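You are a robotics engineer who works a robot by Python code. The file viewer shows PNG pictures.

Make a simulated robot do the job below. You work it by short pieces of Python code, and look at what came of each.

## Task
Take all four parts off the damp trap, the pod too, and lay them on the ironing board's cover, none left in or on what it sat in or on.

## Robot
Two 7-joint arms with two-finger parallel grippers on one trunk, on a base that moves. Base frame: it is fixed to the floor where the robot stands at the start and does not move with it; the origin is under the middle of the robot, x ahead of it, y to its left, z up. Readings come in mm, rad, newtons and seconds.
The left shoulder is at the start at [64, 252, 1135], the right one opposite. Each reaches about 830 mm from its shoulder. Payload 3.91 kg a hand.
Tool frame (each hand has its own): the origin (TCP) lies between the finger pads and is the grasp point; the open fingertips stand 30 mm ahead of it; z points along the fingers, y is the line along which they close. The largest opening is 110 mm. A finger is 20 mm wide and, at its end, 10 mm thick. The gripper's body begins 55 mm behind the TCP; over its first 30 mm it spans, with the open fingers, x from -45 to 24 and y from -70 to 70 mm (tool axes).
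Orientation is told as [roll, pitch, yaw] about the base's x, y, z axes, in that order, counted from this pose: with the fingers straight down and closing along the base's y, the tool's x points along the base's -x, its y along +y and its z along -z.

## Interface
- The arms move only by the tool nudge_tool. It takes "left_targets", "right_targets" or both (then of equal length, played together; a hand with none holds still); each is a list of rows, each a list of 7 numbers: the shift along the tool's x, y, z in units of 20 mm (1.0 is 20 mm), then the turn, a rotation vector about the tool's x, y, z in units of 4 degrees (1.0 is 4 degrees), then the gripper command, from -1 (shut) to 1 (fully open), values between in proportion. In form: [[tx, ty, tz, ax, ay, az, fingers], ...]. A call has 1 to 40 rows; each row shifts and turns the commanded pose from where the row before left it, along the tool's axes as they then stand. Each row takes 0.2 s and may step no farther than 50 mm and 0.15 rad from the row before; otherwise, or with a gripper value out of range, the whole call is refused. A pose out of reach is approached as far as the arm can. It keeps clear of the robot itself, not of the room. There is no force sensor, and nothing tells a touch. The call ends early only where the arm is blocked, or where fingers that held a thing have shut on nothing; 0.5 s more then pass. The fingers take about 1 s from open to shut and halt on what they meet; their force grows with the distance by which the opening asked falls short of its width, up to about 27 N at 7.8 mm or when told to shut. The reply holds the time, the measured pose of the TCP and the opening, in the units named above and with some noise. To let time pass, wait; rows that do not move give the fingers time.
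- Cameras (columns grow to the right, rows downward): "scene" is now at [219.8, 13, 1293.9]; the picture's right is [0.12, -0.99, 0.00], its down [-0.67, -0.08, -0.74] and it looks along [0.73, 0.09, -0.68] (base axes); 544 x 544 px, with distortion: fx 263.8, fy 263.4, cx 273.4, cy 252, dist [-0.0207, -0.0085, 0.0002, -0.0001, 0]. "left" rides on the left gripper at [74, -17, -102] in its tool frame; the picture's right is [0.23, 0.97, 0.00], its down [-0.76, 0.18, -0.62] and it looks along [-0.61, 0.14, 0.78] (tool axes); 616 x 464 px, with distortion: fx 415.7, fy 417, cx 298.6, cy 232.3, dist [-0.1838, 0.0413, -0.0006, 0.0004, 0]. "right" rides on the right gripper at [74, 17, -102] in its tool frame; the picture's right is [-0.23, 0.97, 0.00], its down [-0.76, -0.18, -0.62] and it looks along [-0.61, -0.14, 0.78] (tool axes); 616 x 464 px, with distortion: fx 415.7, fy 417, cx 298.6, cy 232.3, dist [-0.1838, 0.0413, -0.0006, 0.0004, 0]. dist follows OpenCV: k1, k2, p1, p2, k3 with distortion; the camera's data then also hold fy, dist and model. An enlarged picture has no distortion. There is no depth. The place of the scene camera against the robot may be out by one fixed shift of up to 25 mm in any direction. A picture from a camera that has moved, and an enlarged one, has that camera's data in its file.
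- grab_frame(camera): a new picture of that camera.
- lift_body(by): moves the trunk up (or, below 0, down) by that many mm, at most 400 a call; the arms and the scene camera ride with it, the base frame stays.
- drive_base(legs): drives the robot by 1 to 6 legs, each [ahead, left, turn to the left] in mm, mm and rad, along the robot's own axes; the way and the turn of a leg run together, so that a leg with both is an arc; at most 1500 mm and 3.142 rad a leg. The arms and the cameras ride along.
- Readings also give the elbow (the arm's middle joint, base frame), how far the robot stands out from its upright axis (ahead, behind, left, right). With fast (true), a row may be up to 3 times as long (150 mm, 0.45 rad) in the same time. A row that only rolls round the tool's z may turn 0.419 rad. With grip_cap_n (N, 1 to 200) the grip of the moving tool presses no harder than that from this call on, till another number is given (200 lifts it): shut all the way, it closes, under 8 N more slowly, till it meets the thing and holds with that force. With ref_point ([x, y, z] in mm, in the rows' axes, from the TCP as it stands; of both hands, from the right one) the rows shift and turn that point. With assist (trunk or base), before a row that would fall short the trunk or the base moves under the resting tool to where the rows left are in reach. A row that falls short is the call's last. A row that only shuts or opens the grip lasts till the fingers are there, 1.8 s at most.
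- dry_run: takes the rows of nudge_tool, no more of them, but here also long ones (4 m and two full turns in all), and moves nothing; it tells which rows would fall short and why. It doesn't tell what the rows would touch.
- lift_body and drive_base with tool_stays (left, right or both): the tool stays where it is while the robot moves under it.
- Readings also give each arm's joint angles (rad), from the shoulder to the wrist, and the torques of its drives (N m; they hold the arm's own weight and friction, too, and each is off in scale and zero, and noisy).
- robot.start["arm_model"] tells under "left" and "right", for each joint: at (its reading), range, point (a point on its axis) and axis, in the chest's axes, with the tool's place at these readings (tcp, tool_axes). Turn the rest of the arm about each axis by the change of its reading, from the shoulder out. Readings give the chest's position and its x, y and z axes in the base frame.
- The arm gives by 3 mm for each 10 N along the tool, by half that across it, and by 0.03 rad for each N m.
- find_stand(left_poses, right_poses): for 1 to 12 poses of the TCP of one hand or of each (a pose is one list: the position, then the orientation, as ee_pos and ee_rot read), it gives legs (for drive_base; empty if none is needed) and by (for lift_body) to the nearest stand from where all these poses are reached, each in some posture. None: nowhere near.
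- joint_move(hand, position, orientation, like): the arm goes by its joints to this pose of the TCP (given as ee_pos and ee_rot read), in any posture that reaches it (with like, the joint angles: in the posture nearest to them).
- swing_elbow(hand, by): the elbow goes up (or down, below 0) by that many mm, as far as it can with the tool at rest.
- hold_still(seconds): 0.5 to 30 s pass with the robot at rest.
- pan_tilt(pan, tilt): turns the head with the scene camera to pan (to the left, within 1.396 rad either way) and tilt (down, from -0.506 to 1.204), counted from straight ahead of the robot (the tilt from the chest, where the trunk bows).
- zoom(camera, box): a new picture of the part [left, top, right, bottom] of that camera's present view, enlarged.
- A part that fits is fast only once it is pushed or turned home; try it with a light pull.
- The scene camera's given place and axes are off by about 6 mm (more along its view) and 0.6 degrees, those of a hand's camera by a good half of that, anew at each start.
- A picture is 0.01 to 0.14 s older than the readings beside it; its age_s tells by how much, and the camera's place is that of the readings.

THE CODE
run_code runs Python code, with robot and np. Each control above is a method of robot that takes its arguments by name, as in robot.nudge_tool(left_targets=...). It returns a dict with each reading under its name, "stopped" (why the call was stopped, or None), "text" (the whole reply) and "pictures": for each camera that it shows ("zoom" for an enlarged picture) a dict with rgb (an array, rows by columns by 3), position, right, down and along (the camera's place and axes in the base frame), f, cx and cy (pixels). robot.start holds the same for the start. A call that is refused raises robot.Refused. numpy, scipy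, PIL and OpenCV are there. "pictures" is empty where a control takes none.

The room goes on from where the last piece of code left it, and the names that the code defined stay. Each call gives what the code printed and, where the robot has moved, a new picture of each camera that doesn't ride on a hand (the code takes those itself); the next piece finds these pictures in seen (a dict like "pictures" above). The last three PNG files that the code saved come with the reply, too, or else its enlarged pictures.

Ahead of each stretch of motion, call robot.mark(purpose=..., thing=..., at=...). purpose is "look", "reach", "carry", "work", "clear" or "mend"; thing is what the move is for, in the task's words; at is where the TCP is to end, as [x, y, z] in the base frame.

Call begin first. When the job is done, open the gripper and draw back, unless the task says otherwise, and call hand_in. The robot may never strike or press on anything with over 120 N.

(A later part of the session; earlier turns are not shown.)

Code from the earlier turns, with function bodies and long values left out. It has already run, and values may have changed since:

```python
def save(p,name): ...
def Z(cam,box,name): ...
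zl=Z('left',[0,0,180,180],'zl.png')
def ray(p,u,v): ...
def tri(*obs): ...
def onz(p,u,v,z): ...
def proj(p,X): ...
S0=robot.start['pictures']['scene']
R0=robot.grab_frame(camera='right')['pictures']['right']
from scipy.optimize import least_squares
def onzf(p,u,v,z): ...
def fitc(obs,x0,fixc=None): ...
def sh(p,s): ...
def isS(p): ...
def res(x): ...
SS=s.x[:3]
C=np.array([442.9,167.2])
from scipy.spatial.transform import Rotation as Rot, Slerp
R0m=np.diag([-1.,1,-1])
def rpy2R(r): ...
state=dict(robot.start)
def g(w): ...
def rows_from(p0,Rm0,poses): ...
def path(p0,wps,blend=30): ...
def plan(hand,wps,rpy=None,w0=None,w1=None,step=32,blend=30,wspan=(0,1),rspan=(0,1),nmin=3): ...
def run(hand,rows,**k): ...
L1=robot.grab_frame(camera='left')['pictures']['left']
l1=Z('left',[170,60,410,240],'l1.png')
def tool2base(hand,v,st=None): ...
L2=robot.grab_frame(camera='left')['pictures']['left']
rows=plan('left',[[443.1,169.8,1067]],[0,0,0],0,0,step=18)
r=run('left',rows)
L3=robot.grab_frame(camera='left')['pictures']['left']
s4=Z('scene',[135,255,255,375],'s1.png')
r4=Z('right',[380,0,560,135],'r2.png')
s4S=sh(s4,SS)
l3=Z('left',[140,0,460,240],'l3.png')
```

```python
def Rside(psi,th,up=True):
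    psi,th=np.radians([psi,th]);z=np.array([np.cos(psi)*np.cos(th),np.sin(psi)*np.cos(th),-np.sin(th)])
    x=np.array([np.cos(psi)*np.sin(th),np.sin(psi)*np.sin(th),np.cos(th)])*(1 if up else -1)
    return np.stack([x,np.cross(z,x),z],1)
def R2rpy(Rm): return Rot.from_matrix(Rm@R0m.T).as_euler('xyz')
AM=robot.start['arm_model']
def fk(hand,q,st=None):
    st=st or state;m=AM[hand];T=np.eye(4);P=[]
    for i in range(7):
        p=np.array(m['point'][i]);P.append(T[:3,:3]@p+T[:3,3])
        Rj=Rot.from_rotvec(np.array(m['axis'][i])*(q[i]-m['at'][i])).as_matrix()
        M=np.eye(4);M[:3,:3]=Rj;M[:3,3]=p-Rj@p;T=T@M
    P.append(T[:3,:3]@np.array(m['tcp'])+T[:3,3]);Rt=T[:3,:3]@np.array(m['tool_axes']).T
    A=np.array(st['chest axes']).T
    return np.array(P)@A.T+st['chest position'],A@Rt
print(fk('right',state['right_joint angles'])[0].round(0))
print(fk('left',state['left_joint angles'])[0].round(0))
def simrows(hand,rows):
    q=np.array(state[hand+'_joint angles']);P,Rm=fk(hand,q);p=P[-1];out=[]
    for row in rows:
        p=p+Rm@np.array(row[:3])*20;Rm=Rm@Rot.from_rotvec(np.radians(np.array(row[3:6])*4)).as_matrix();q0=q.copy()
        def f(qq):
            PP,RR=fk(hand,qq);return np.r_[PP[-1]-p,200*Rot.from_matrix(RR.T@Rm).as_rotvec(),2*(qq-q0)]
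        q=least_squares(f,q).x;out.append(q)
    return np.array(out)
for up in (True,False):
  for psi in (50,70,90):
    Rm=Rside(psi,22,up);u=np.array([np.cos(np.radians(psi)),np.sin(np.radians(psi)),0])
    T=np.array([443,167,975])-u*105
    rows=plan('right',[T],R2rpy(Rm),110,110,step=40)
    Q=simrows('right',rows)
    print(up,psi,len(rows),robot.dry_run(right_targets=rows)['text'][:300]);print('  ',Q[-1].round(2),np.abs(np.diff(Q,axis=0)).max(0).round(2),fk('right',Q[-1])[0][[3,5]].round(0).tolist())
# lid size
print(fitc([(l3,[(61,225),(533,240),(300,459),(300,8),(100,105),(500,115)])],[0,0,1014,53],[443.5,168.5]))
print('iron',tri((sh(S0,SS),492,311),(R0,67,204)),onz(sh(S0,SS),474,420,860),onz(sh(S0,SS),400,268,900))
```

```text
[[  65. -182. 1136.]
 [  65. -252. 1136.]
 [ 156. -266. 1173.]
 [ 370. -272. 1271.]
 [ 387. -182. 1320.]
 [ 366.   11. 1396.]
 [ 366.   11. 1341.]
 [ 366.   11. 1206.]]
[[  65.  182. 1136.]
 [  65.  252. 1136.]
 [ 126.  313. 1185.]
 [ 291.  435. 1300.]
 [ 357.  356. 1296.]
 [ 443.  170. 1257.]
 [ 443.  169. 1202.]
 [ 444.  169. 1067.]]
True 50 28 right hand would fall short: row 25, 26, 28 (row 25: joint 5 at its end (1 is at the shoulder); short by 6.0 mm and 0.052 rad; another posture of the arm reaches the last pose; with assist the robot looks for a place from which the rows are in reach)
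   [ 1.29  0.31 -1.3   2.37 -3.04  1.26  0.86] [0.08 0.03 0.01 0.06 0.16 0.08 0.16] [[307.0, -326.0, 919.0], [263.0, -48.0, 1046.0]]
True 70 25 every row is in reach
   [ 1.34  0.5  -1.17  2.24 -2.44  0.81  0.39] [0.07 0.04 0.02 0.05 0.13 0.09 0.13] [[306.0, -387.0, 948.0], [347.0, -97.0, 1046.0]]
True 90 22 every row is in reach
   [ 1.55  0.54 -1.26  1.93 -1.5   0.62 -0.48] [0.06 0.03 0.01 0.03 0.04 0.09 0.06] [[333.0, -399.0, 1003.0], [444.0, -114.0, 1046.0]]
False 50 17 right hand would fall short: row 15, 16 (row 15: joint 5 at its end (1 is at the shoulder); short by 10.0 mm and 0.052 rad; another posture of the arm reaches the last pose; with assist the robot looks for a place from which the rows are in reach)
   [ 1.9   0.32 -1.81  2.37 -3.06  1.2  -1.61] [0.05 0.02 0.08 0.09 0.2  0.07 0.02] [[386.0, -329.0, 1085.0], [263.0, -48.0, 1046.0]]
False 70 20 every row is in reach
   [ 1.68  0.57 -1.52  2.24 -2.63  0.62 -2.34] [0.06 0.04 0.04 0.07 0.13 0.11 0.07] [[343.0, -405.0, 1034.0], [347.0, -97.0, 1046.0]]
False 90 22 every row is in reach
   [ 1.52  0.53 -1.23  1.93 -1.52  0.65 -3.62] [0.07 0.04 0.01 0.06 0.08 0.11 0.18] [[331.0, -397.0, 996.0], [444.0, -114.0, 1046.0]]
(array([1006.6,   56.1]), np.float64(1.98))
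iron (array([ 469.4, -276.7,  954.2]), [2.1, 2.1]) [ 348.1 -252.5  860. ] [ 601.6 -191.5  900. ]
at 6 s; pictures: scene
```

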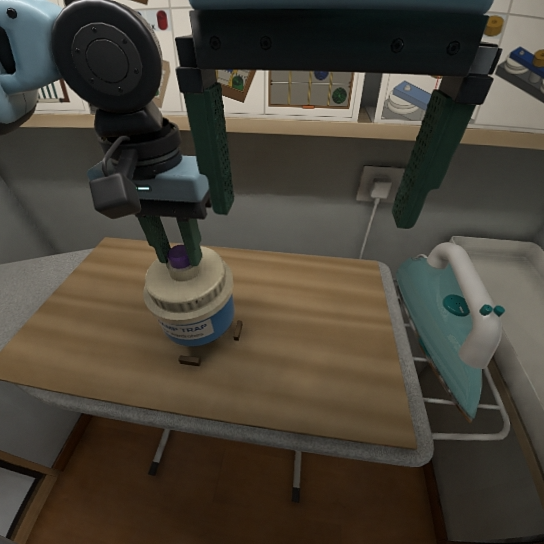

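```python
rng=np.array(AM['right']['range'])
def ik(hand,p,Rm,ez,q0):
    rg=np.array(AM[hand]['range'])
    def f(qq):
        PP,RR=fk(hand,qq);return np.r_[PP[-1]-p,200*Rot.from_matrix(RR.T@Rm).as_rotvec(),0.3*(PP[3,2]-ez)]
    s=least_squares(f,np.clip(q0,rg[:,0]+.02,rg[:,1]-.02),bounds=(rg[:,0],rg[:,1]));return s.x,np.abs(s.fun).max()
qn=np.array(state['right_joint angles'])
for up,th in ((True,12),(False,25)):
  for psi in (60,75,90,105):
    Rm=Rside(psi,th,up);u=np.array([np.cos(np.radians(psi)),np.sin(np.radians(psi)),0])
    for ez in (1130,1220):
      sols=[]
      for w in ([-1.1,-0.6,-1],[-1.1,-0.6,2],[-1.1,0.6,-1],[-2.5,0.6,-2],[-2.5,.6,1],[1,.6,-2],[1,.6,1],[0.3,-.6,-2]):
        q,e=ik('right',np.array([443,167,962])-u*33,Rm,ez,np.r_[2,.5,-1.6,2,w])
        if e<1 and not any(np.abs(q-s_).max()<.05 for s_ in sols): sols.append(q)
      for q in sols: print(up,psi,ez,q.round(2),'d',np.abs(q-qn).max().round(2),fk('right',q)[0][3].round(0))
l3b=Z('left',[150,0,450,250],'l3.png')
i1=Z('scene',[380,220,544,440],'i1.png');i2=Z('right',[0,50,240,320],'i2.png')
```

```text
True 60 1130 [ 2.06  0.21 -2.04  2.07 -0.3  -0.83 -1.2 ] d 2.78 [ 396. -296. 1130.]
True 60 1130 [ 2.06  0.21 -2.04  2.07  2.84  0.83  1.94] d 3.96 [ 396. -296. 1130.]
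True 60 1220 [ 2.36  0.01 -2.31  2.07 -0.39 -0.96 -0.75] d 2.91 [ 388. -234. 1220.]
True 60 1220 [ 2.36  0.01 -2.31  2.07  2.75  0.96  2.39] d 3.87 [ 388. -234. 1220.]
True 75 1130 [ 2.06  0.3  -2.02  1.96 -0.61 -0.42 -1.  ] d 2.36 [ 391. -325. 1130.]
True 75 1130 [ 2.06  0.3  -2.02  1.96  2.53  0.42  2.14] d 3.65 [ 391. -325. 1130.]
True 75 1220 [ 2.36  0.1  -2.35  1.96 -0.85 -0.68 -0.45] d 2.63 [ 388. -262. 1220.]
True 75 1220 [ 2.36  0.1  -2.35  1.96  2.29  0.68  2.69] d 4.15 [ 388. -262. 1220.]
True 90 1130 [ 2.06  0.31 -2.01  1.79  1.13  0.23 -2.8 ] d 2.25 [ 390. -327. 1130.]
True 90 1130 [ 2.06  0.31 -2.01  1.79 -2.01 -0.23  0.34] d 2.17 [ 390. -327. 1130.]
True 90 1220 [ 2.36  0.09 -2.39  1.79 -1.54 -0.61  0.14] d 2.56 [ 388. -263. 1220.]
True 90 1220 [ 2.36  0.09 -2.39  1.79  1.6   0.61 -3.  ] d 2.72 [ 388. -263. 1220.]
True 105 1130 [ 2.06  0.24 -2.01  1.55  0.35  0.56 -2.06] d 1.47 [ 394. -305. 1130.]
True 105 1130 [ 2.06  0.24 -2.01  1.55 -2.79 -0.56  1.08] d 2.54 [ 394. -305. 1130.]
True 105 1220 [ 2.37 -0.01 -2.49  1.55  1.13  0.85 -2.54] d 2.26 [ 387. -231. 1220.]
True 105 1220 [ 2.37 -0.01 -2.49  1.55 -2.01 -0.85  0.6 ] d 2.79 [ 387. -231. 1220.]
False 60 1130 [ 2.05  0.24 -1.88  2.07  0.2  -0.77  1.52] d 2.98 [ 395. -302. 1130.]
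False 60 1220 [ 2.34  0.1  -2.15  2.07  0.01 -0.73  2.02] d 3.49 [ 388. -259. 1220.]
False 75 1130 [ 2.05  0.31 -1.87  1.97 -2.76  0.37 -1.94] d 1.64 [ 390. -327. 1130.]
False 75 1130 [ 2.05  0.31 -1.87  1.97  0.38 -0.37  1.2 ] d 2.67 [ 390. -327. 1130.]
False 75 1220 [ 2.35  0.17 -2.19  1.97 -0.35 -0.37  2.2 ] d 3.66 [ 387. -283. 1220.]
False 75 1220 [ 2.35  0.17 -2.19  1.97  2.79  0.37 -0.94] d 3.92 [ 387. -283. 1220.]
False 90 1130 [ 2.05  0.32 -1.86  1.8  -1.19  0.17  2.67] d 4.13 [ 390. -329. 1130.]
False 90 1130 [ 2.05  0.32 -1.86  1.8   1.95 -0.17 -0.47] d 3.08 [ 390. -329. 1130.]
False 90 1220 [ 2.35  0.17 -2.23  1.8  -1.83 -0.22 -2.73] d 2.17 [ 386. -284. 1220.]
False 90 1220 [ 2.35  0.17 -2.23  1.8   1.31  0.22  0.41] d 2.44 [ 386. -284. 1220.]
False 105 1130 [ 2.05  0.26 -1.86  1.58 -0.38  0.5   1.77] d 3.23 [ 394. -309. 1130.]
False 105 1130 [ 2.05  0.26 -1.86  1.58  2.76 -0.5  -1.37] d 3.89 [ 394. -309. 1130.]
False 105 1220 [ 2.35  0.09 -2.29  1.58 -2.52 -0.55 -2.12] d 2.49 [ 388. -259. 1220.]
False 105 1220 [ 2.35  0.09 -2.29  1.58  0.62  0.55  1.02] d 2.48 [ 388. -259. 1220.]
l3.png {'position': array([ 367.7,  149.9, 1168.9]), 'right': array([-0.2277,  0.9738, -0.0034]), 'down': array([0.7603, 0.18  , 0.6242]), 'along': array([ 0.6084,  0.1395, -0.7813]), 'f': 709.0, 'cx': 305.4, 'cy': 431.0, 'age_s': 0.051} (462, 616, 3)
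i1.png {'position': array([ 220.1,   13.1, 1293.7]), 'right': array([ 1.223e-01, -9.925e-01,  1.000e-04]), 'down': array([-0.6712, -0.0828, -0.7367]), 'along': array([ 0.7311,  0.0901, -0.6763]), 'f': 612.6, 'cx': -187.9, 'cy': 77.2, 'age_s': 0.03} (544, 544, 3)
i2.png {'position': array([ 291.6,   26.3, 1305.4]), 'right': array([ 0.2266,  0.974 , -0.    ]), 'down': array([ 0.7615, -0.1772,  0.6236]), 'along': array([ 0.6073, -0.1414, -0.7818]), 'f': 621.8, 'cx': 574.2, 'cy': 314.6, 'age_s': 0.037} (462, 616, 3)
at 6 s; pictures: l3.png, i1.png, i2.png
```

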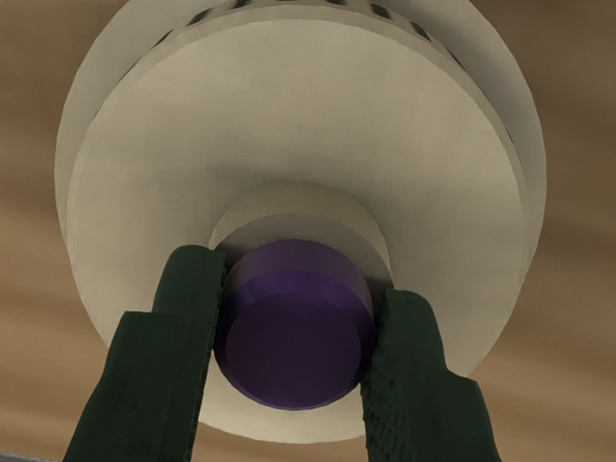

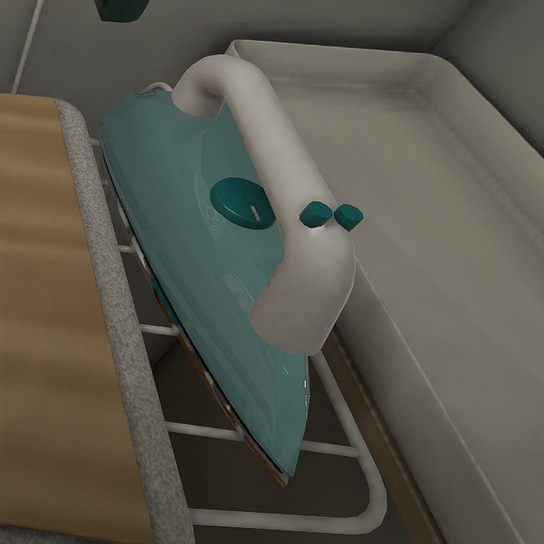

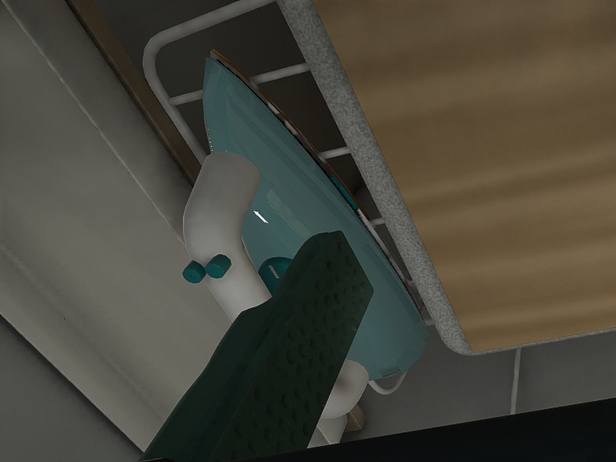

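```python
print('iron btn',tri((sh(i1,SS),318,211),(i2,215,268)),tri((sh(i1,SS),350,213),(i2,191,273)),'nose',tri((sh(i1,SS),285,486),(i2,213,49)))
def fitz(obs,z,x0=(443,168,53)):
    P=np.array([onzf(p,u,v,z)[:2] for p,PP in obs for u,v in PP])
    s=least_squares(lambda x:np.linalg.norm(P-x[:2],axis=1)-x[2],x0);return s.x.round(1),np.abs(s.fun).mean().round(2)
for z in (1010,1013,1016): print(z,fitz([(l3b,[(67,225),(527,240),(300,442),(300,5),(100,110),(500,125)])],z))
for z in (965.7,968.7,971.7): print(z,fitz([(l1,[(73,70),(595,70),(333,329),(150,255),(520,251)])],z))
for psi,th,d in ((70,14,110),(70,14,125),(75,14,125),(65,14,125)):
    Rm=Rside(psi,th,True);u=np.array([np.cos(np.radians(psi)),np.sin(np.radians(psi)),0])
    T=np.array([443,167,990])-u*d
    q,e=ik('right',T,Rm,1190,np.r_[2.2,.3,-2.1,2.1,-.5,-.7,-.8]);print(psi,th,d,q.round(2),e,T)
    for t in np.linspace(0,1,11):
        PP,RR=fk('right',qn+(q-qn)*t);tips=PP[-1]+np.array([[0,60,30],[0,-60,30],[74,17,-102]])@RR.T
        print('  ',PP[-1].round(0),tips.round(0).tolist(),np.linalg.norm(tips[:,:2]-C,axis=1).round(0),PP[3].round(0))
```

```text
iron btn (array([ 463.8, -259.9,  966. ]), [2.5, 2.5]) (array([ 462.5, -275.7,  968.5]), [2.6, 2.6]) nose (array([ 364.1, -281.5,  799.3]), [2.5, 2.5])
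1010 (array([442.5, 164.8,  54.7]), np.float64(0.12))
1013 (array([441.1, 164.5,  53.7]), np.float64(0.12))
1016 (array([439.7, 164.2,  52.6]), np.float64(0.12))
965.7 (array([443.4, 169. ,  54.1]), np.float64(0.07))
968.7 (array([442.3, 168.8,  53.3]), np.float64(0.07))
971.7 (array([441.2, 168.5,  52.5]), np.float64(0.07))
70 14 110 [ 2.27  0.46 -2.17  2.26 -0.51 -0.59 -1.01] 2.913225216616411e-13 [405.37778423  63.63381171 990.        ]
   [ 366.   11. 1206.] [[366.0, 71.0, 1176.0], [366.0, -49.0, 1176.0], [292.0, 28.0, 1308.0]] [123. 230. 205.] [ 370. -272. 1271.]
   [ 355.   40. 1172.] [[356.0, 103.0, 1150.0], [349.0, -15.0, 1134.0], [292.0, 45.0, 1282.0]] [108. 205. 194.] [ 372. -281. 1264.]
   [ 343.   65. 1142.] [[346.0, 131.0, 1129.0], [329.0, 16.0, 1098.0], [294.0, 59.0, 1259.0]] [103. 189. 184.] [ 374. -291. 1256.]
   [ 333.   87. 1117.] [[341.0, 153.0, 1112.0], [308.0, 46.0, 1070.0], [297.0, 69.0, 1238.0]] [103. 182. 176.] [ 376. -301. 1248.]
   [ 325.  104. 1097.] [[341.0, 169.0, 1099.0], [290.0, 72.0, 1050.0], [304.0, 75.0, 1219.0]] [102. 180. 167.] [ 377. -311. 1240.]
   [ 324.  116. 1081.] [[349.0, 178.0, 1086.0], [278.0, 96.0, 1036.0], [314.0, 76.0, 1201.0]] [ 94. 180. 158.] [ 377. -321. 1232.]
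   [ 329.  123. 1066.] [[366.0, 179.0, 1073.0], [275.0, 115.0, 1027.0], [329.0, 71.0, 1182.0]] [ 78. 176. 149.] [ 377. -332. 1223.]
   [ 342.  123. 1051.] [[389.0, 170.0, 1057.0], [283.0, 129.0, 1020.0], [346.0, 60.0, 1161.0]] [ 54. 165. 144.] [ 376. -342. 1215.]
   [ 360.  114. 1034.] [[417.0, 150.0, 1037.0], [301.0, 135.0, 1011.0], [364.0, 42.0, 1138.0]] [ 31. 146. 148.] [ 375. -353. 1207.]
   [ 383.   95. 1014.] [[446.0, 117.0, 1012.0], [327.0, 130.0, 999.0], [381.0, 16.0, 1113.0]] [ 50. 122. 164.] [ 373. -364. 1198.]
   [405.  64. 990.] [[472.0, 70.0, 983.0], [359.0, 112.0, 983.0], [394.0, -18.0, 1086.0]] [101. 101. 192.] [ 370. -376. 1190.]
70 14 125 [ 2.28  0.5  -2.18  2.3  -0.53 -0.58 -1.01] 2.2737367544323206e-13 [400.24748208  49.5384224  990.        ]
   [ 366.   11. 1206.] [[366.0, 71.0, 1176.0], [366.0, -49.0, 1176.0], [292.0, 28.0, 1308.0]] [123. 230. 205.] [ 370. -272. 1271.]
   [ 356.   38. 1171.] [[357.0, 102.0, 1150.0], [350.0, -17.0, 1134.0], [293.0, 44.0, 1281.0]] [108. 206. 194.] [ 372. -282. 1264.]
   [ 345.   62. 1141.] [[348.0, 127.0, 1128.0], [330.0, 13.0, 1097.0], [295.0, 56.0, 1257.0]] [102. 191. 185.] [ 374. -294. 1256.]
   [ 335.   82. 1115.] [[343.0, 148.0, 1110.0], [310.0, 40.0, 1068.0], [298.0, 65.0, 1236.0]] [101. 184. 177.] [ 375. -305. 1248.]
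   [ 328.   97. 1094.] [[344.0, 162.0, 1096.0], [292.0, 65.0, 1047.0], [305.0, 69.0, 1216.0]] [ 99. 182. 169.] [ 375. -317. 1240.]
   [ 326.  108. 1077.] [[352.0, 170.0, 1083.0], [280.0, 87.0, 1032.0], [315.0, 69.0, 1198.0]] [ 91. 181. 162.] [ 375. -329. 1232.]
   [ 330.  113. 1062.] [[367.0, 169.0, 1070.0], [277.0, 105.0, 1023.0], [328.0, 62.0, 1179.0]] [ 76. 177. 155.] [ 375. -341. 1223.]
   [ 342.  112. 1048.] [[389.0, 159.0, 1054.0], [283.0, 118.0, 1016.0], [345.0, 50.0, 1159.0]] [ 55. 168. 153.] [ 373. -353. 1215.]
   [ 359.  101. 1031.] [[415.0, 137.0, 1035.0], [299.0, 122.0, 1008.0], [362.0, 30.0, 1136.0]] [ 41. 151. 160.] [ 371. -365. 1207.]
   [ 379.   81. 1012.] [[443.0, 103.0, 1011.0], [324.0, 116.0, 998.0], [377.0, 2.0, 1112.0]] [ 64. 129. 177.] [ 368. -377. 1198.]
   [400.  50. 990.] [[467.0, 56.0, 983.0], [354.0, 97.0, 983.0], [388.0, -32.0, 1086.0]] [113. 113. 207.] [ 364. -390. 1190.]
75 14 125 [ 2.28  0.53 -2.18  2.23 -0.74 -0.43 -0.84] 1.1368683772161603e-13 [410.64761936  46.25927171 990.        ]
   [ 366.   11. 1206.] [[366.0, 71.0, 1176.0], [366.0, -49.0, 1176.0], [292.0, 28.0, 1308.0]] [123. 230. 205.] [ 370. -272. 1271.]
   [ 363.   35. 1172.] [[366.0, 98.0, 1150.0], [356.0, -20.0, 1135.0], [298.0, 44.0, 1281.0]] [103. 207. 190.] [ 372. -284. 1264.]
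   [ 359.   56. 1141.] [[366.0, 121.0, 1126.0], [343.0, 7.0, 1098.0], [305.0, 56.0, 1256.0]] [ 89. 189. 177.] [ 373. -296. 1256.]
   [ 355.   73. 1113.] [[369.0, 139.0, 1106.0], [330.0, 32.0, 1067.0], [313.0, 65.0, 1233.0]] [ 79. 176. 166.] [ 374. -308. 1248.]
   [ 353.   87. 1090.] [[374.0, 151.0, 1088.0], [318.0, 55.0, 1043.0], [323.0, 68.0, 1212.0]] [ 71. 168. 156.] [ 375. -321. 1240.]
   [ 354.   96. 1069.] [[383.0, 156.0, 1072.0], [309.0, 75.0, 1024.0], [335.0, 67.0, 1192.0]] [ 61. 163. 148.] [ 374. -334. 1232.]
   [ 358.  100. 1052.] [[397.0, 154.0, 1056.0], [306.0, 91.0, 1011.0], [349.0, 59.0, 1172.0]] [ 48. 157. 143.] [ 373. -347. 1224.]
   [ 367.   98. 1036.] [[414.0, 145.0, 1041.0], [309.0, 102.0, 1002.0], [365.0, 46.0, 1152.0]] [ 36. 149. 144.] [ 371. -360. 1215.]
   [ 379.   89. 1021.] [[435.0, 126.0, 1023.0], [320.0, 107.0, 996.0], [381.0, 25.0, 1132.0]] [ 42. 137. 155.] [ 368. -373. 1207.]
   [ 394.   72. 1006.] [[456.0, 97.0, 1004.0], [337.0, 103.0, 990.0], [395.0, -2.0, 1110.0]] [ 71. 124. 176.] [ 364. -386. 1198.]
   [411.  46. 990.] [[476.0, 59.0, 983.0], [360.0, 90.0, 983.0], [406.0, -36.0, 1086.0]] [113. 113. 207.] [ 360. -399. 1190.]
65 14 125 [ 2.27  0.45 -2.18  2.36 -0.41 -0.75 -1.09] 3.410605131648481e-13 [390.17271728  53.71152662 990.        ]
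   [ 366.   11. 1206.] [[366.0, 71.0, 1176.0], [366.0, -49.0, 1176.0], [292.0, 28.0, 1308.0]] [123. 230. 205.] [ 370. -272. 1271.]
   [ 351.   42. 1171.] [[350.0, 106.0, 1150.0], [345.0, -13.0, 1132.0], [289.0, 45.0, 1282.0]] [111. 205. 197.] [ 372. -281. 1264.]
   [ 333.   69. 1141.] [[334.0, 135.0, 1130.0], [320.0, 21.0, 1096.0], [286.0, 59.0, 1258.0]] [113. 191. 191.] [ 374. -290. 1256.]
   [ 318.   92. 1117.] [[324.0, 159.0, 1115.0], [293.0, 52.0, 1069.0], [286.0, 69.0, 1238.0]] [120. 189. 186.] [ 376. -300. 1248.]
   [ 307.  110. 1099.] [[321.0, 175.0, 1103.0], [271.0, 80.0, 1051.0], [290.0, 74.0, 1220.0]] [122. 193. 179.] [ 377. -310. 1240.]
   [ 303.  123. 1085.] [[328.0, 184.0, 1094.0], [257.0, 104.0, 1040.0], [298.0, 74.0, 1202.0]] [117. 197. 172.] [ 377. -320. 1232.]
   [ 308.  129. 1072.] [[345.0, 184.0, 1082.0], [253.0, 123.0, 1034.0], [311.0, 69.0, 1184.0]] [100. 195. 164.] [ 377. -331. 1223.]
   [ 322.  127. 1057.] [[370.0, 173.0, 1066.0], [263.0, 136.0, 1028.0], [328.0, 57.0, 1163.0]] [ 73. 183. 160.] [ 377. -341. 1215.]
   [ 343.  115. 1039.] [[401.0, 148.0, 1044.0], [284.0, 139.0, 1019.0], [345.0, 37.0, 1140.0]] [ 46. 161. 163.] [ 375. -352. 1207.]
   [ 367.   91. 1017.] [[432.0, 109.0, 1015.0], [314.0, 130.0, 1004.0], [361.0, 9.0, 1114.0]] [ 59. 134. 178.] [ 373. -363. 1198.]
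   [390.  54. 990.] [[457.0, 55.0, 983.0], [348.0, 105.0, 983.0], [371.0, -27.0, 1086.0]] [113. 113. 207.] [ 371. -374. 1190.]
at 6 s; pictures: none, as the robot has not moved
```

```python
def U(psi): return np.array([np.cos(np.radians(psi)),np.sin(np.radians(psi)),0])
for psi,th in ((100,16),(110,16),(120,16),(130,16)):
    Rm=Rside(psi,th,True);u=U(psi)
    T=np.array([443,167,968])-u*100;T2=np.array([443,167,962])-u*36
    rows=plan('right',[T],R2rpy(Rm),110,110,step=40)
    ex=rows_from(T,Rm,[((T+T2)/2,Rm,110),(T2,Rm,110),(T2-u*30,Rm,110),(T2-u*30-[0,0,22],Rside(psi,20),110),(T2-u*16-[0,0,45],Rside(psi,24),110)])
    Q=simrows('right',rows+ex)
    print(psi,len(rows),robot.dry_run(right_targets=rows+ex)['text'][:300],np.abs(np.diff(Q[:-5],axis=0)).max(0).round(2))
    for k in (len(rows)//2,-6,-4,-1): print('  ',Q[k].round(2),fk('right',Q[k])[0][[3,5]].round(0).tolist())
```

```text
100 22 every row is in reach [0.07 0.03 0.01 0.01 0.01 0.08 0.04]
   [ 1.91  0.37 -1.19  1.72 -1.12  1.34 -1.08] [[384.0, -345.0, 1106.0], [486.0, -72.0, 1207.0]]
   [ 1.46  0.45 -1.16  1.71 -1.13  0.79 -0.97] [[332.0, -371.0, 976.0], [493.0, -111.0, 1021.0]]
   [ 1.49  0.3  -1.23  1.65 -1.22  0.7  -0.9 ] [[348.0, -324.0, 975.0], [482.0, -48.0, 1015.0]]
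   [ 1.51  0.33 -1.31  1.63 -1.29  0.73 -0.87] [[348.0, -332.0, 980.0], [483.0, -55.0, 995.0]]
110 20 every row is in reach [0.07 0.02 0.01 0.02 0.01 0.07 0.03]
   [ 1.92  0.31 -1.2   1.6  -1.07  1.43 -1.2 ] [[389.0, -326.0, 1108.0], [510.0, -59.0, 1206.0]]
   [ 1.51  0.34 -1.13  1.48 -0.97  1.03 -1.19] [[349.0, -338.0, 983.0], [540.0, -99.0, 1021.0]]
   [ 1.51  0.22 -1.19  1.47 -1.04  0.93 -1.13] [[356.0, -298.0, 980.0], [519.0, -38.0, 1015.0]]
   [ 1.53  0.25 -1.26  1.44 -1.11  0.95 -1.12] [[356.0, -306.0, 983.0], [521.0, -45.0, 995.0]]
120 19 every row is in reach [0.07 0.01 0.01 0.04 0.02 0.06 0.02]
   [ 1.97  0.24 -1.21  1.48 -1.03  1.56 -1.31] [[395.0, -302.0, 1123.0], [524.0, -39.0, 1221.0]]
   [ 1.58  0.21 -1.13  1.21 -0.88  1.28 -1.35] [[366.0, -295.0, 999.0], [585.0, -78.0, 1021.0]]
   [ 1.56  0.13 -1.18  1.26 -0.93  1.16 -1.3 ] [[365.0, -266.0, 991.0], [553.0, -22.0, 1015.0]]
   [ 1.57  0.14 -1.25  1.22 -1.01  1.17 -1.32] [[366.0, -271.0, 993.0], [557.0, -28.0, 995.0]]
130 18 every row is in reach [0.07 0.02 0.01 0.07 0.03 0.04 0.02]
   [ 1.95  0.16 -1.22  1.32 -1.    1.64 -1.42] [[397.0, -277.0, 1118.0], [553.0, -24.0, 1204.0]]
   [ 1.66  0.03 -1.15  0.86 -0.83  1.55 -1.53] [[379.0, -236.0, 1025.0], [625.0, -50.0, 1021.0]]
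   [ 1.62  0.   -1.18  1.01 -0.86  1.4  -1.45] [[373.0, -225.0, 1009.0], [584.0, -0.0, 1015.0]]
   [ 1.62  0.01 -1.25  0.96 -0.95  1.4  -1.5 ] [[373.0, -226.0, 1010.0], [589.0, -6.0, 995.0]]
at 6 s; pictures: scene
```

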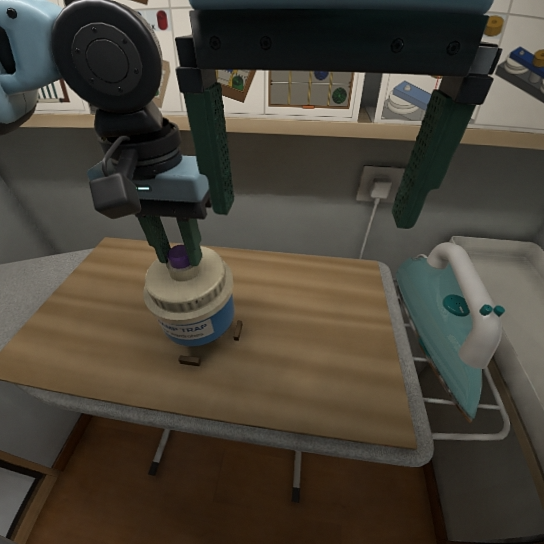

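```python
def simrows(hand,rows,q=None):
    q=np.array(state[hand+'_joint angles'] if q is None else q);P,Rm=fk(hand,q);p=P[-1];out=[]
    for row in rows:
        p=p+Rm@np.array(row[:3])*20;Rm=Rm@Rot.from_rotvec(np.radians(np.array(row[3:6])*4)).as_matrix();q0=q.copy()
        def f(qq):
            PP,RR=fk(hand,qq);return np.r_[PP[-1]-p,200*Rot.from_matrix(RR.T@Rm).as_rotvec(),2*(qq-q0)]
        q=least_squares(f,q).x;out.append(q)
    return np.array(out)
def seg(Ta,Ra,Tb,Rb,n):
    sl=Slerp([0,1],Rot.from_matrix([Ra,Rb]));return [(Ta+(Tb-Ta)*t,sl(t).as_matrix(),110) for t in np.arange(1,n+1)/n]
for psi,ez in ((110,1200),(110,1240),(115,1220)):
    th=15;Rm=Rside(psi,th,True);u=U(psi)
    T=np.array([443,167,972])-u*95;T2=np.array([443,167,962])-u*36
    Ti=np.array([450,55,1070]);Ri=Rside(psi+18,42)
    rows=plan('right',[Ti],R2rpy(Ri),110,110,step=40)
    Q=simrows('right',rows);print(psi,len(rows),Q[-1].round(2),fk('right',Q[-1])[0][[3,5]].round(0).tolist())
    q,e=ik('right',Ti,Ri,ez,Q[-1]);print('  sw',q.round(2),e)
    ex=rows_from(Ti,Ri,seg(Ti,Ri,T,Rm,8)+[((T+T2)/2,Rm,110),(T2,Rm,110),(T2-u*30,Rm,110),(T2-u*30-[0,0,22],Rside(psi,20),110),(T2-u*16-[0,0,45],Rside(psi,24),110)])
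    Q=simrows('right',ex,q)
    for k in (3,-6,-4,-1): print('  ',Q[k].round(2),fk('right',Q[k])[0][[3,5]].round(0).tolist())
```

```text
110 15 [ 1.94  0.28 -1.23  1.47 -0.99  1.43 -1.02] [[392.0, -315.0, 1112.0], [537.0, -57.0, 1198.0]]
  sw [ 2.25  0.31 -1.68  1.47 -0.59  1.2  -1.25] 1.9895196601282805e-13
   [ 2.04  0.37 -1.65  1.51 -0.54  0.98 -1.33] [[385.0, -345.0, 1135.0], [542.0, -80.0, 1112.0]]
   [ 1.8   0.4  -1.57  1.49 -0.47  0.82 -1.47] [[374.0, -353.0, 1061.0], [538.0, -95.0, 1021.0]]
   [ 1.79  0.28 -1.6   1.47 -0.5   0.71 -1.45] [[383.0, -313.0, 1054.0], [518.0, -39.0, 1011.0]]
   [ 1.83  0.28 -1.71  1.45 -0.58  0.71 -1.41] [[385.0, -313.0, 1065.0], [520.0, -45.0, 994.0]]
110 15 [ 1.94  0.28 -1.23  1.47 -0.99  1.43 -1.02] [[392.0, -315.0, 1112.0], [537.0, -57.0, 1198.0]]
  sw [ 2.39  0.28 -1.89  1.47 -0.37  1.13 -1.4 ] 2.2737367544323206e-13
   [ 2.18  0.35 -1.85  1.51 -0.31  0.92 -1.49] [[385.0, -339.0, 1174.0], [542.0, -80.0, 1112.0]]
   [ 1.93  0.39 -1.75  1.49 -0.23  0.78 -1.64] [[381.0, -350.0, 1095.0], [538.0, -95.0, 1021.0]]
   [ 1.91  0.26 -1.76  1.47 -0.23  0.67 -1.62] [[390.0, -310.0, 1087.0], [518.0, -39.0, 1011.0]]
   [ 1.95  0.25 -1.88  1.45 -0.3   0.66 -1.59] [[392.0, -306.0, 1098.0], [520.0, -45.0, 994.0]]
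115 14 [ 1.94  0.24 -1.23  1.41 -0.96  1.5  -1.1 ] [[394.0, -303.0, 1113.0], [547.0, -49.0, 1198.0]]
  sw [ 2.32  0.26 -1.8   1.41 -0.45  1.24 -1.41] 2.2737367544323206e-13
   [ 2.12  0.31 -1.76  1.41 -0.39  1.06 -1.49] [[390.0, -326.0, 1155.0], [559.0, -71.0, 1112.0]]
   [ 1.88  0.33 -1.68  1.36 -0.3   0.94 -1.62] [[385.0, -331.0, 1082.0], [561.0, -85.0, 1021.0]]
   [ 1.87  0.22 -1.7   1.37 -0.31  0.82 -1.6 ] [[390.0, -296.0, 1075.0], [536.0, -32.0, 1011.0]]
   [ 1.9   0.22 -1.8   1.34 -0.39  0.81 -1.57] [[392.0, -294.0, 1083.0], [538.0, -37.0, 994.0]]
at 6 s; pictures: none, as the robot has not moved
```

```python
robot.mark(purpose='mend',thing='damp trap',at=[443.1,169.6,1021.8])
rows=plan('left',[[443.1,169.6,1021.8]],[0,-0.002,0],0,0,step=14)
r=run('left',rows)
s5=Z('scene',[130,245,270,385],'s1.png')
r5=Z('right',[385,0,565,160],'r2.png')
```

```text
5 rows; stopped None t 7.2 [442.9, 170.1, 1030.1] [0.001, -0.004, -0.001] w 30.8 elbow [301.8, 434.8, 1284.6]
s1.png {'position': array([ 218.8,   14.2, 1293.5]), 'right': array([ 1.228e-01, -9.924e-01,  8.000e-04]), 'down': array([-0.6703, -0.0836, -0.7374]), 'along': array([ 0.7319,  0.09  , -0.6755]), 'f': 1009.2, 'cx': 556.5, 'cy': 27.1, 'age_s': 0.045} (544, 544, 3)
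r2.png {'position': array([ 289.8,   28.2, 1306.1]), 'right': array([2.256e-01, 9.743e-01, 3.000e-04]), 'down': array([ 0.7604, -0.1762,  0.6251]), 'along': array([ 0.6091, -0.1408, -0.7805]), 'f': 983.4, 'cx': -160.8, 'cy': 634.6, 'age_s': 0.052} (462, 616, 3)
at 7 s; pictures: scene, s1.png, r2.png
```

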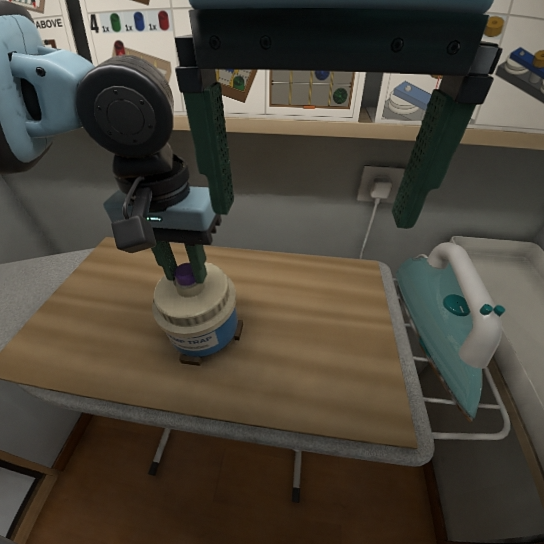

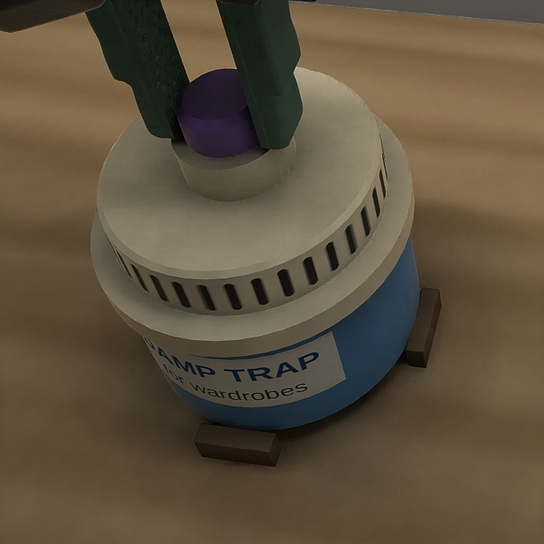

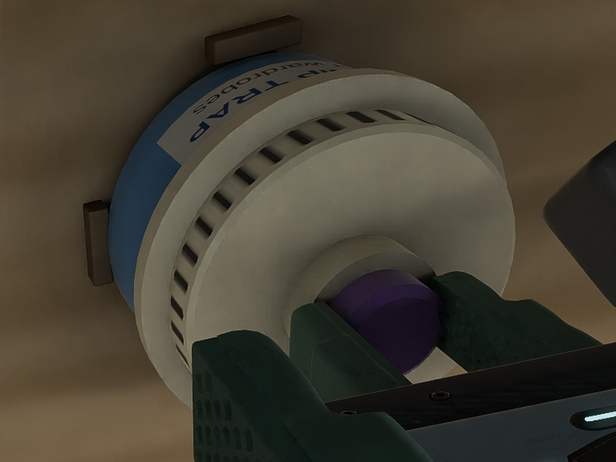

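```python
s6=Z('scene',[165,305,255,380],'s1.png')
r6=Z('right',[390,0,500,100],'r2.png')
l6=Z('left',[150,0,450,250],'l3.png')
print(r['text'])
```

```text
s1.png {'position': array([ 218.8,   14.2, 1293.5]), 'right': array([ 1.228e-01, -9.924e-01,  8.000e-04]), 'down': array([-0.6703, -0.0836, -0.7374]), 'along': array([ 0.7319,  0.09  , -0.6755]), 'f': 1576.3, 'cx': 653.9, 'cy': -273.3, 'age_s': 0.045} (544, 544, 3)
r2.png {'position': array([ 289.8,   28.2, 1306.1]), 'right': array([2.256e-01, 9.743e-01, 3.000e-04]), 'down': array([ 0.7604, -0.1762,  0.6251]), 'along': array([ 0.6091, -0.1408, -0.7805]), 'f': 1564.1, 'cx': -291.6, 'cy': 972.0, 'age_s': 0.052} (462, 616, 3)
l3.png {'position': array([ 369.7,  153.1, 1131.9]), 'right': array([-0.2297,  0.9733, -0.0015]), 'down': array([0.7578, 0.1798, 0.6273]), 'along': array([ 0.6107,  0.143 , -0.7788]), 'f': 709.0, 'cx': 305.4, 'cy': 431.0, 'age_s': 0.032} (462, 616, 3)
time: 7.2
left_ee_pos: [442.9, 170.1, 1030.1]
left_ee_rot: [0.001, -0.004, -0.001]
left_grip_width: 30.8
left_joint angles: [-0.487, 2.482, 1.091, 1.997, 1.979, -1.321, 1.169]
left_joint torques: [8.17, 4.64, 3.09, -1.68, 0.35, 1.18, 0.02]
left_elbow: [301.8, 434.8, 1284.6]
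right_ee_pos: [363.9, 11.8, 1204.1]
right_ee_rot: [-0.002, -0.001, 0.0]
right_grip_width: 110.1
right_joint angles: [2.426, 0.143, -1.182, 1.66, -1.122, 1.946, -1.461]
right_joint torques: [17.57, 1.58, 7.3, -1.69, 0.05, -0.01, 0.09]
right_elbow: [367.9, -273.0, 1270.8]
left joints allow a turn about the tool's z of: [4.189, -1.92]
trunk travel left (down, up): [-399.0, 116.0]
robot x, y, heading: [1.7, 1.7, -0.003]
stands out: [492.0, 292.0, 511.0, 335.0]
chest position: [45.3, 0.5, 1145.0]
chest axes: [[0.8918, 0.0, -0.4525], [-0.0004, 1.0, -0.0007], [0.4525, 0.0008, 0.8918]]
head pan, tilt: [0.122, 0.742]
at 7 s; pictures: s1.png, r2.png, l3.png
```

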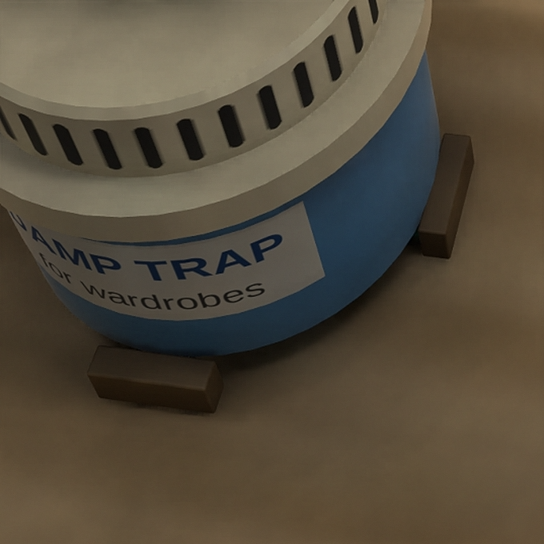

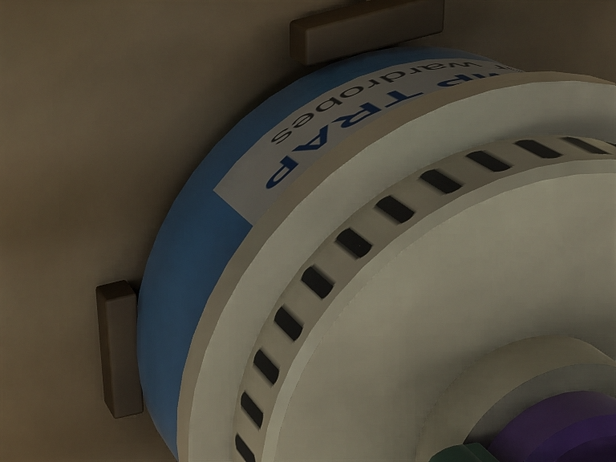

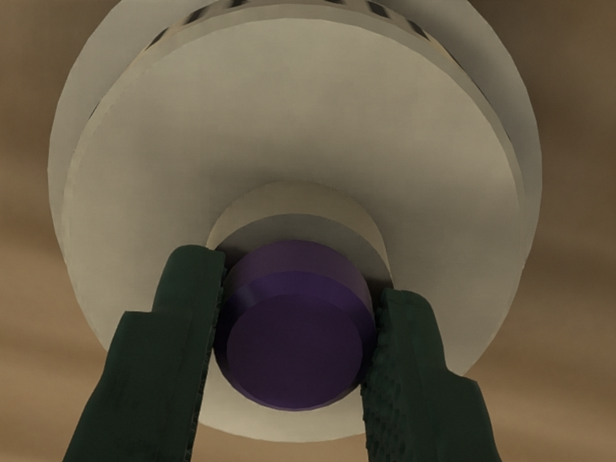

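```python
s6S=sh(s6,SS)
print('cleatR inner top: scene',onz(s6S,419,231,880),onz(s6S,444,134,880),' right',onz(r6,131,293,880),onz(r6,143,412,880))
print('cleatN inner top: scene',onz(s6S,100,346,880),onz(s6S,215,361,880),' right',onz(r6,305,65,880),onz(r6,443,32,880))
for z in (876,880):
    print(z,[onz(s6S,u,v,z)[:2].tolist() for u,v in [(90,328),(140,350),(200,357),(260,345),(330,312),(385,268),(417,229),(433,185)]])
    print(z,[onz(r6,u,v,z)[:2].tolist() for u,v in [(160,428),(143,385),(137,330),(143,270),(170,200),(220,130),(290,80),(360,54),(430,47)]])
    print(fitz([(s6S,[(90,328),(140,350),(200,357),(260,345),(330,312),(385,268),(417,229),(433,185)])],z),fitz([(r6,[(143,385),(137,330),(143,270),(170,200),(220,130),(290,80),(360,54),(430,47)])],z))
print(L1['position'],L2['position'],L3['position'])
```

```text
cleatR inner top: scene [425.8 107.9 880. ] [457.  107.8 880. ]  right [427.5 108.8 880. ] [459.3 110.1 880. ]
cleatN inner top: scene [383.3 182.8 880. ] [383.1 151.7 880. ]  right [384.6 152.4 880. ] [384.9 184.  880. ]
876 [[389.5, 189.0], [385.3, 173.6], [385.5, 157.3], [390.6, 142.7], [401.7, 126.9], [416.0, 115.4], [428.5, 109.5], [442.6, 108.2]]
876 [[466.4, 115.2], [453.5, 111.3], [438.6, 110.5], [423.8, 112.9], [408.4, 120.5], [395.1, 133.2], [387.9, 150.0], [386.1, 166.4], [388.3, 182.6]]
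(array([444.5, 167.3,  59.4]), np.float64(0.32)) (array([440.7, 165.1,  55. ]), np.float64(0.27))
880 [[387.7, 187.3], [383.6, 172.0], [383.7, 155.9], [388.7, 141.5], [399.8, 125.8], [413.9, 114.4], [426.3, 108.5], [440.3, 107.2]]
880 [[464.8, 114.4], [452.0, 110.5], [437.2, 109.8], [422.5, 112.1], [407.3, 119.6], [394.2, 132.2], [387.0, 148.9], [385.2, 165.1], [387.4, 181.2]]
(array([442.2, 165.8,  58.8]), np.float64(0.32)) (array([439.3, 163.8,  54.5]), np.float64(0.27))
[ 368.1  150.1 1175.9] [ 370.3  152.1 1122.7] [ 367.7  149.9 1168.9]
at 7 s; pictures: none, as the robot has not moved
```

```python
def rel(hand,ds,w,**k):
    Rm=rpy2R(state[hand+'_ee_rot']);return [[*map(float,Rm.T@np.array(d,float)/20),0,0,0,g(w)] for d in ds]
robot.mark(purpose='mend',thing='damp trap',at=[444,171.5,1022])
r=run('left',rel('left',[[0,0,6],[0.3,0.6,6],[0.9,1.4,3]],0))
s6=Z('scene',[165,305,255,380],'s1.png')
r6=Z('right',[390,0,500,100],'r2.png')
l6=Z('left',[150,0,450,250],'l3.png')
```

```text
3 rows; stopped None t 8.2 [444.8, 169.2, 1037.1] [-0.005, -0.002, 0.002] w 30.8 elbow [298.3, 436.3, 1287.4]
s1.png {'position': array([ 220.3,   13. , 1293. ]), 'right': array([ 1.222e-01, -9.925e-01,  1.000e-04]), 'down': array([-0.6712, -0.0827, -0.7367]), 'along': array([ 0.7312,  0.09  , -0.6762]), 'f': 1576.3, 'cx': 653.9, 'cy': -273.3, 'age_s': 0.026} (544, 544, 3)
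r2.png {'position': array([ 290.4,   27.2, 1306.7]), 'right': array([ 2.284e-01,  9.736e-01, -4.000e-04]), 'down': array([ 0.7615, -0.1784,  0.6231]), 'along': array([ 0.6066, -0.1426, -0.7822]), 'f': 1564.1, 'cx': -291.6, 'cy': 972.0, 'age_s': 0.034} (462, 616, 3)
l3.png {'position': array([ 370.6,  153. , 1139.8]), 'right': array([-0.2265,  0.974 , -0.0048]), 'down': array([0.7605, 0.1799, 0.6239]), 'along': array([ 0.6085,  0.1377, -0.7816]), 'f': 709.0, 'cx': 305.4, 'cy': 431.0, 'age_s': 0.047} (462, 616, 3)
at 8 s; pictures: scene, s1.png, r2.png, l3.png
```

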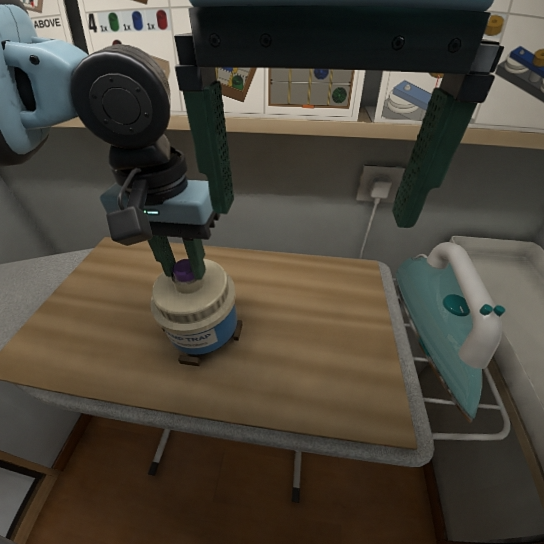

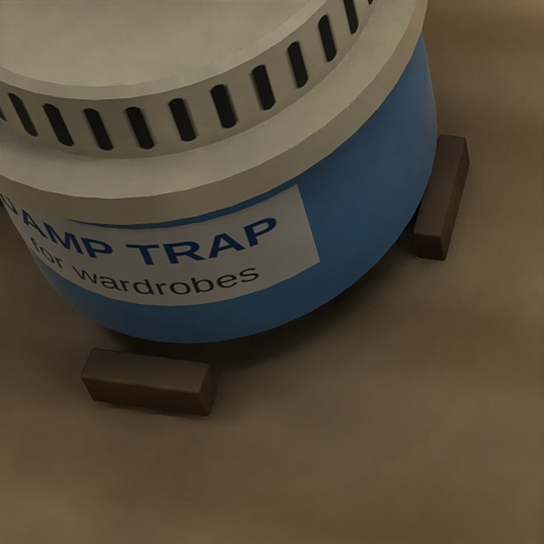

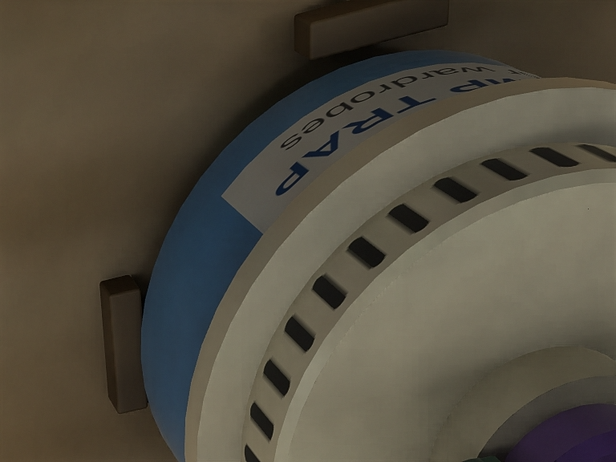

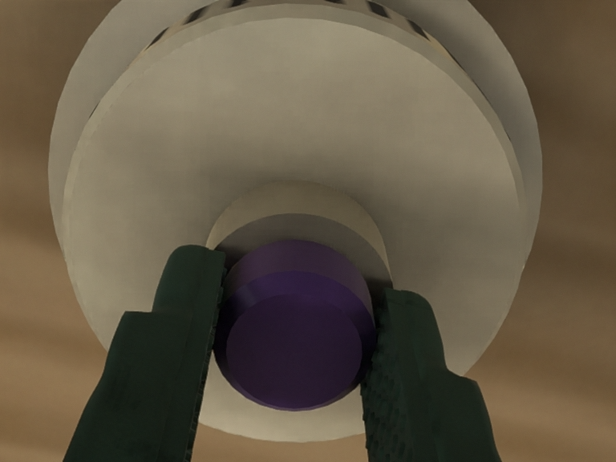

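```python
s6S=sh(s6,SS)
print('cleatR inner top: scene',onz(s6S,413,233,880),onz(s6S,439,136,880),' right',onz(r6,137,287,880),onz(r6,147,408,880))
print('cleatN inner top: scene',onz(s6S,93,348,880),onz(s6S,209,363,880),' right',onz(r6,310,60,880),onz(r6,448,26,880))
for z in (884,887):
    print(z,[onz(s6S,u,v,z)[:2].tolist() for u,v in [(90,318),(140,338),(200,343),(260,331),(330,297),(385,250),(417,205),(432,160)]])
    print(z,[onz(r6,u,v,z)[:2].tolist() for u,v in [(147,395),(141,335),(148,275),(175,205),(225,140),(295,88),(365,58),(430,50)]])
# lean from the hand camera: centre of rim vs pod, before and after
for nm,p in (('before',l3b),('after',l6)):
    im=p['rgb'].astype(float);sat=(im[...,0]-im[...,2])/(im[...,0]+1)
    row=sat[165:175].mean(0);d=np.diff(row);print(nm,'rim',np.argmin(d[30:80])+30,np.argmax(d[520:570])+520)
    pur=(im[345:355,:,2]-im[345:355,:,1]).mean(0)>8;print('pod',np.where(pur)[0][[0,-1]])
```

```text
cleatR inner top: scene [425.8 108.1 880. ] [456.8 107.9 880. ]  right [426.1 109.  880. ] [458.2 109.7 880. ]
cleatN inner top: scene [383.5 183.1 880. ] [383.3 151.8 880. ]  right [383.7 152.3 880. ] [383.9 183.9 880. ]
884 [[389.4, 185.3], [385.8, 170.4], [386.4, 154.5], [391.4, 140.1], [402.8, 124.6], [417.7, 113.5], [432.0, 108.1], [446.4, 107.1]]
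884 [[453.2, 109.1], [437.1, 108.5], [422.6, 111.2], [407.5, 118.6], [395.5, 131.1], [388.0, 147.7], [385.3, 163.7], [387.1, 178.6]]
887 [[388.1, 184.0], [384.5, 169.2], [385.1, 153.4], [390.0, 139.1], [401.3, 123.8], [416.1, 112.8], [430.3, 107.4], [444.6, 106.4]]
887 [[452.0, 108.6], [436.1, 107.9], [421.6, 110.6], [406.6, 118.0], [394.8, 130.4], [387.3, 146.8], [384.7, 162.8], [386.4, 177.5]]
before rim 53 545
pod [226 361]
after rim 47 541
pod [227 362]
at 8 s; pictures: none, as the robot has not moved
```

```python
cmd={'left':[np.array([444.3,170.5,1036.8]),rpy2R([-0.001,-0.002,0])],'right':[np.array([365.3,10.8,1205.8]),rpy2R([-0.001,0,0])]}
def upd(hand,rows):
    p,Rm=cmd[hand]
    for row in rows:
        p=p+Rm@np.array(row[:3])*20;Rm=Rm@Rot.from_rotvec(np.radians(np.array(row[3:6])*4)).as_matrix()
    cmd[hand]=[p,Rm]
def run(hand,rows,**k):
    r=robot.nudge_tool(**{hand+'_targets':rows},**k);state.update(r);upd(hand,rows)
    print(len(rows),'rows; stopped',r['stopped'],'t',r['time'],r[hand+'_ee_pos'],r[hand+'_ee_rot'],'w',r[hand+'_grip_width'],'| cmd',cmd[hand][0].round(1),R2rpy(cmd[hand][1]).round(3),'elbow',r[hand+'_elbow'],'tq',r[hand+'_joint torques']);return r
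def plan(hand,wps,Rb=None,w0=None,w1=None,step=32,blend=30,wspan=(0,1),rspan=(0,1),nmin=3):
    p0,Ra=cmd[hand]
    if Rb is None: Rb=Ra
    elif np.shape(Rb)==(3,): Rb=rpy2R(Rb)
    Q=path(p0,wps,blend);s=np.r_[0,np.cumsum(np.linalg.norm(np.diff(Q,axis=0),axis=1))]
    ang=Rot.from_matrix(Ra.T@Rb).magnitude()
    n=int(max(nmin,np.ceil(s[-1]*1.5/step),np.ceil(ang*1.5/0.14/(rspan[1]-rspan[0]))))
    t=np.arange(1,n+1)/n;f=3*t**2-2*t**3
    sl=Slerp([0,1],Rot.from_matrix([Ra,Rb]));poses=[]
    if w1 is None: w1=w0
    for x in f:
        P=[np.interp(x*s[-1],s,Q[:,k]) for k in range(3)]
        fr=np.clip((x-rspan[0])/(rspan[1]-rspan[0]),0,1);fw=np.clip((x-wspan[0])/(wspan[1]-wspan[0]),0,1)
        poses.append((P,sl(fr).as_matrix(),w0+(w1-w0)*fw))
    return rows_from(p0,Ra,poses)
p,Rm=cmd['left'];Rn=Rot.from_rotvec([0.02,0,0]).as_matrix()@Rm
rows=rows_from(p,Rm,[(p,Rn,0),(p-[0,0,1],Rn,0),(p-[0,0,4],Rn,0),(p-[0,0,9],Rn,0),(p-[0,0,13],Rn,0),(p-[0,0,15],Rn,0)])
r=run('left',rows)
s5=Z('scene',[130,245,270,385],'s1.png')
r5=Z('right',[385,0,565,160],'r2.png')
```

```text
6 rows; stopped None t 9.7 [445.3, 169.1, 1028.0] [0.02, -0.002, -0.002] w 30.8 | cmd [ 444.3  170.5 1021.8] [ 0.019 -0.002 -0.   ] elbow [304.8, 429.9, 1289.5] tq [8.98, 0.06, 2.1, -2.49, -0.45, -0.37, -0.01]
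s1.png {'position': array([ 219.5,   12.1, 1293.3]), 'right': array([ 1.222e-01, -9.925e-01, -6.000e-04]), 'down': array([-0.6707, -0.0822, -0.7372]), 'along': array([ 0.7316,  0.0905, -0.6757]), 'f': 1009.2, 'cx': 556.5, 'cy': 27.1, 'age_s': 0.04} (544, 544, 3)
r2.png {'position': array([ 289.1,   25.6, 1306.6]), 'right': array([0.2272, 0.9739, 0.0027]), 'down': array([ 0.7602, -0.1791,  0.6246]), 'along': array([ 0.6087, -0.1398, -0.7811]), 'f': 983.4, 'cx': -160.8, 'cy': 634.6, 'age_s': 0.048} (462, 616, 3)
at 10 s; pictures: scene, s1.png, r2.png
```

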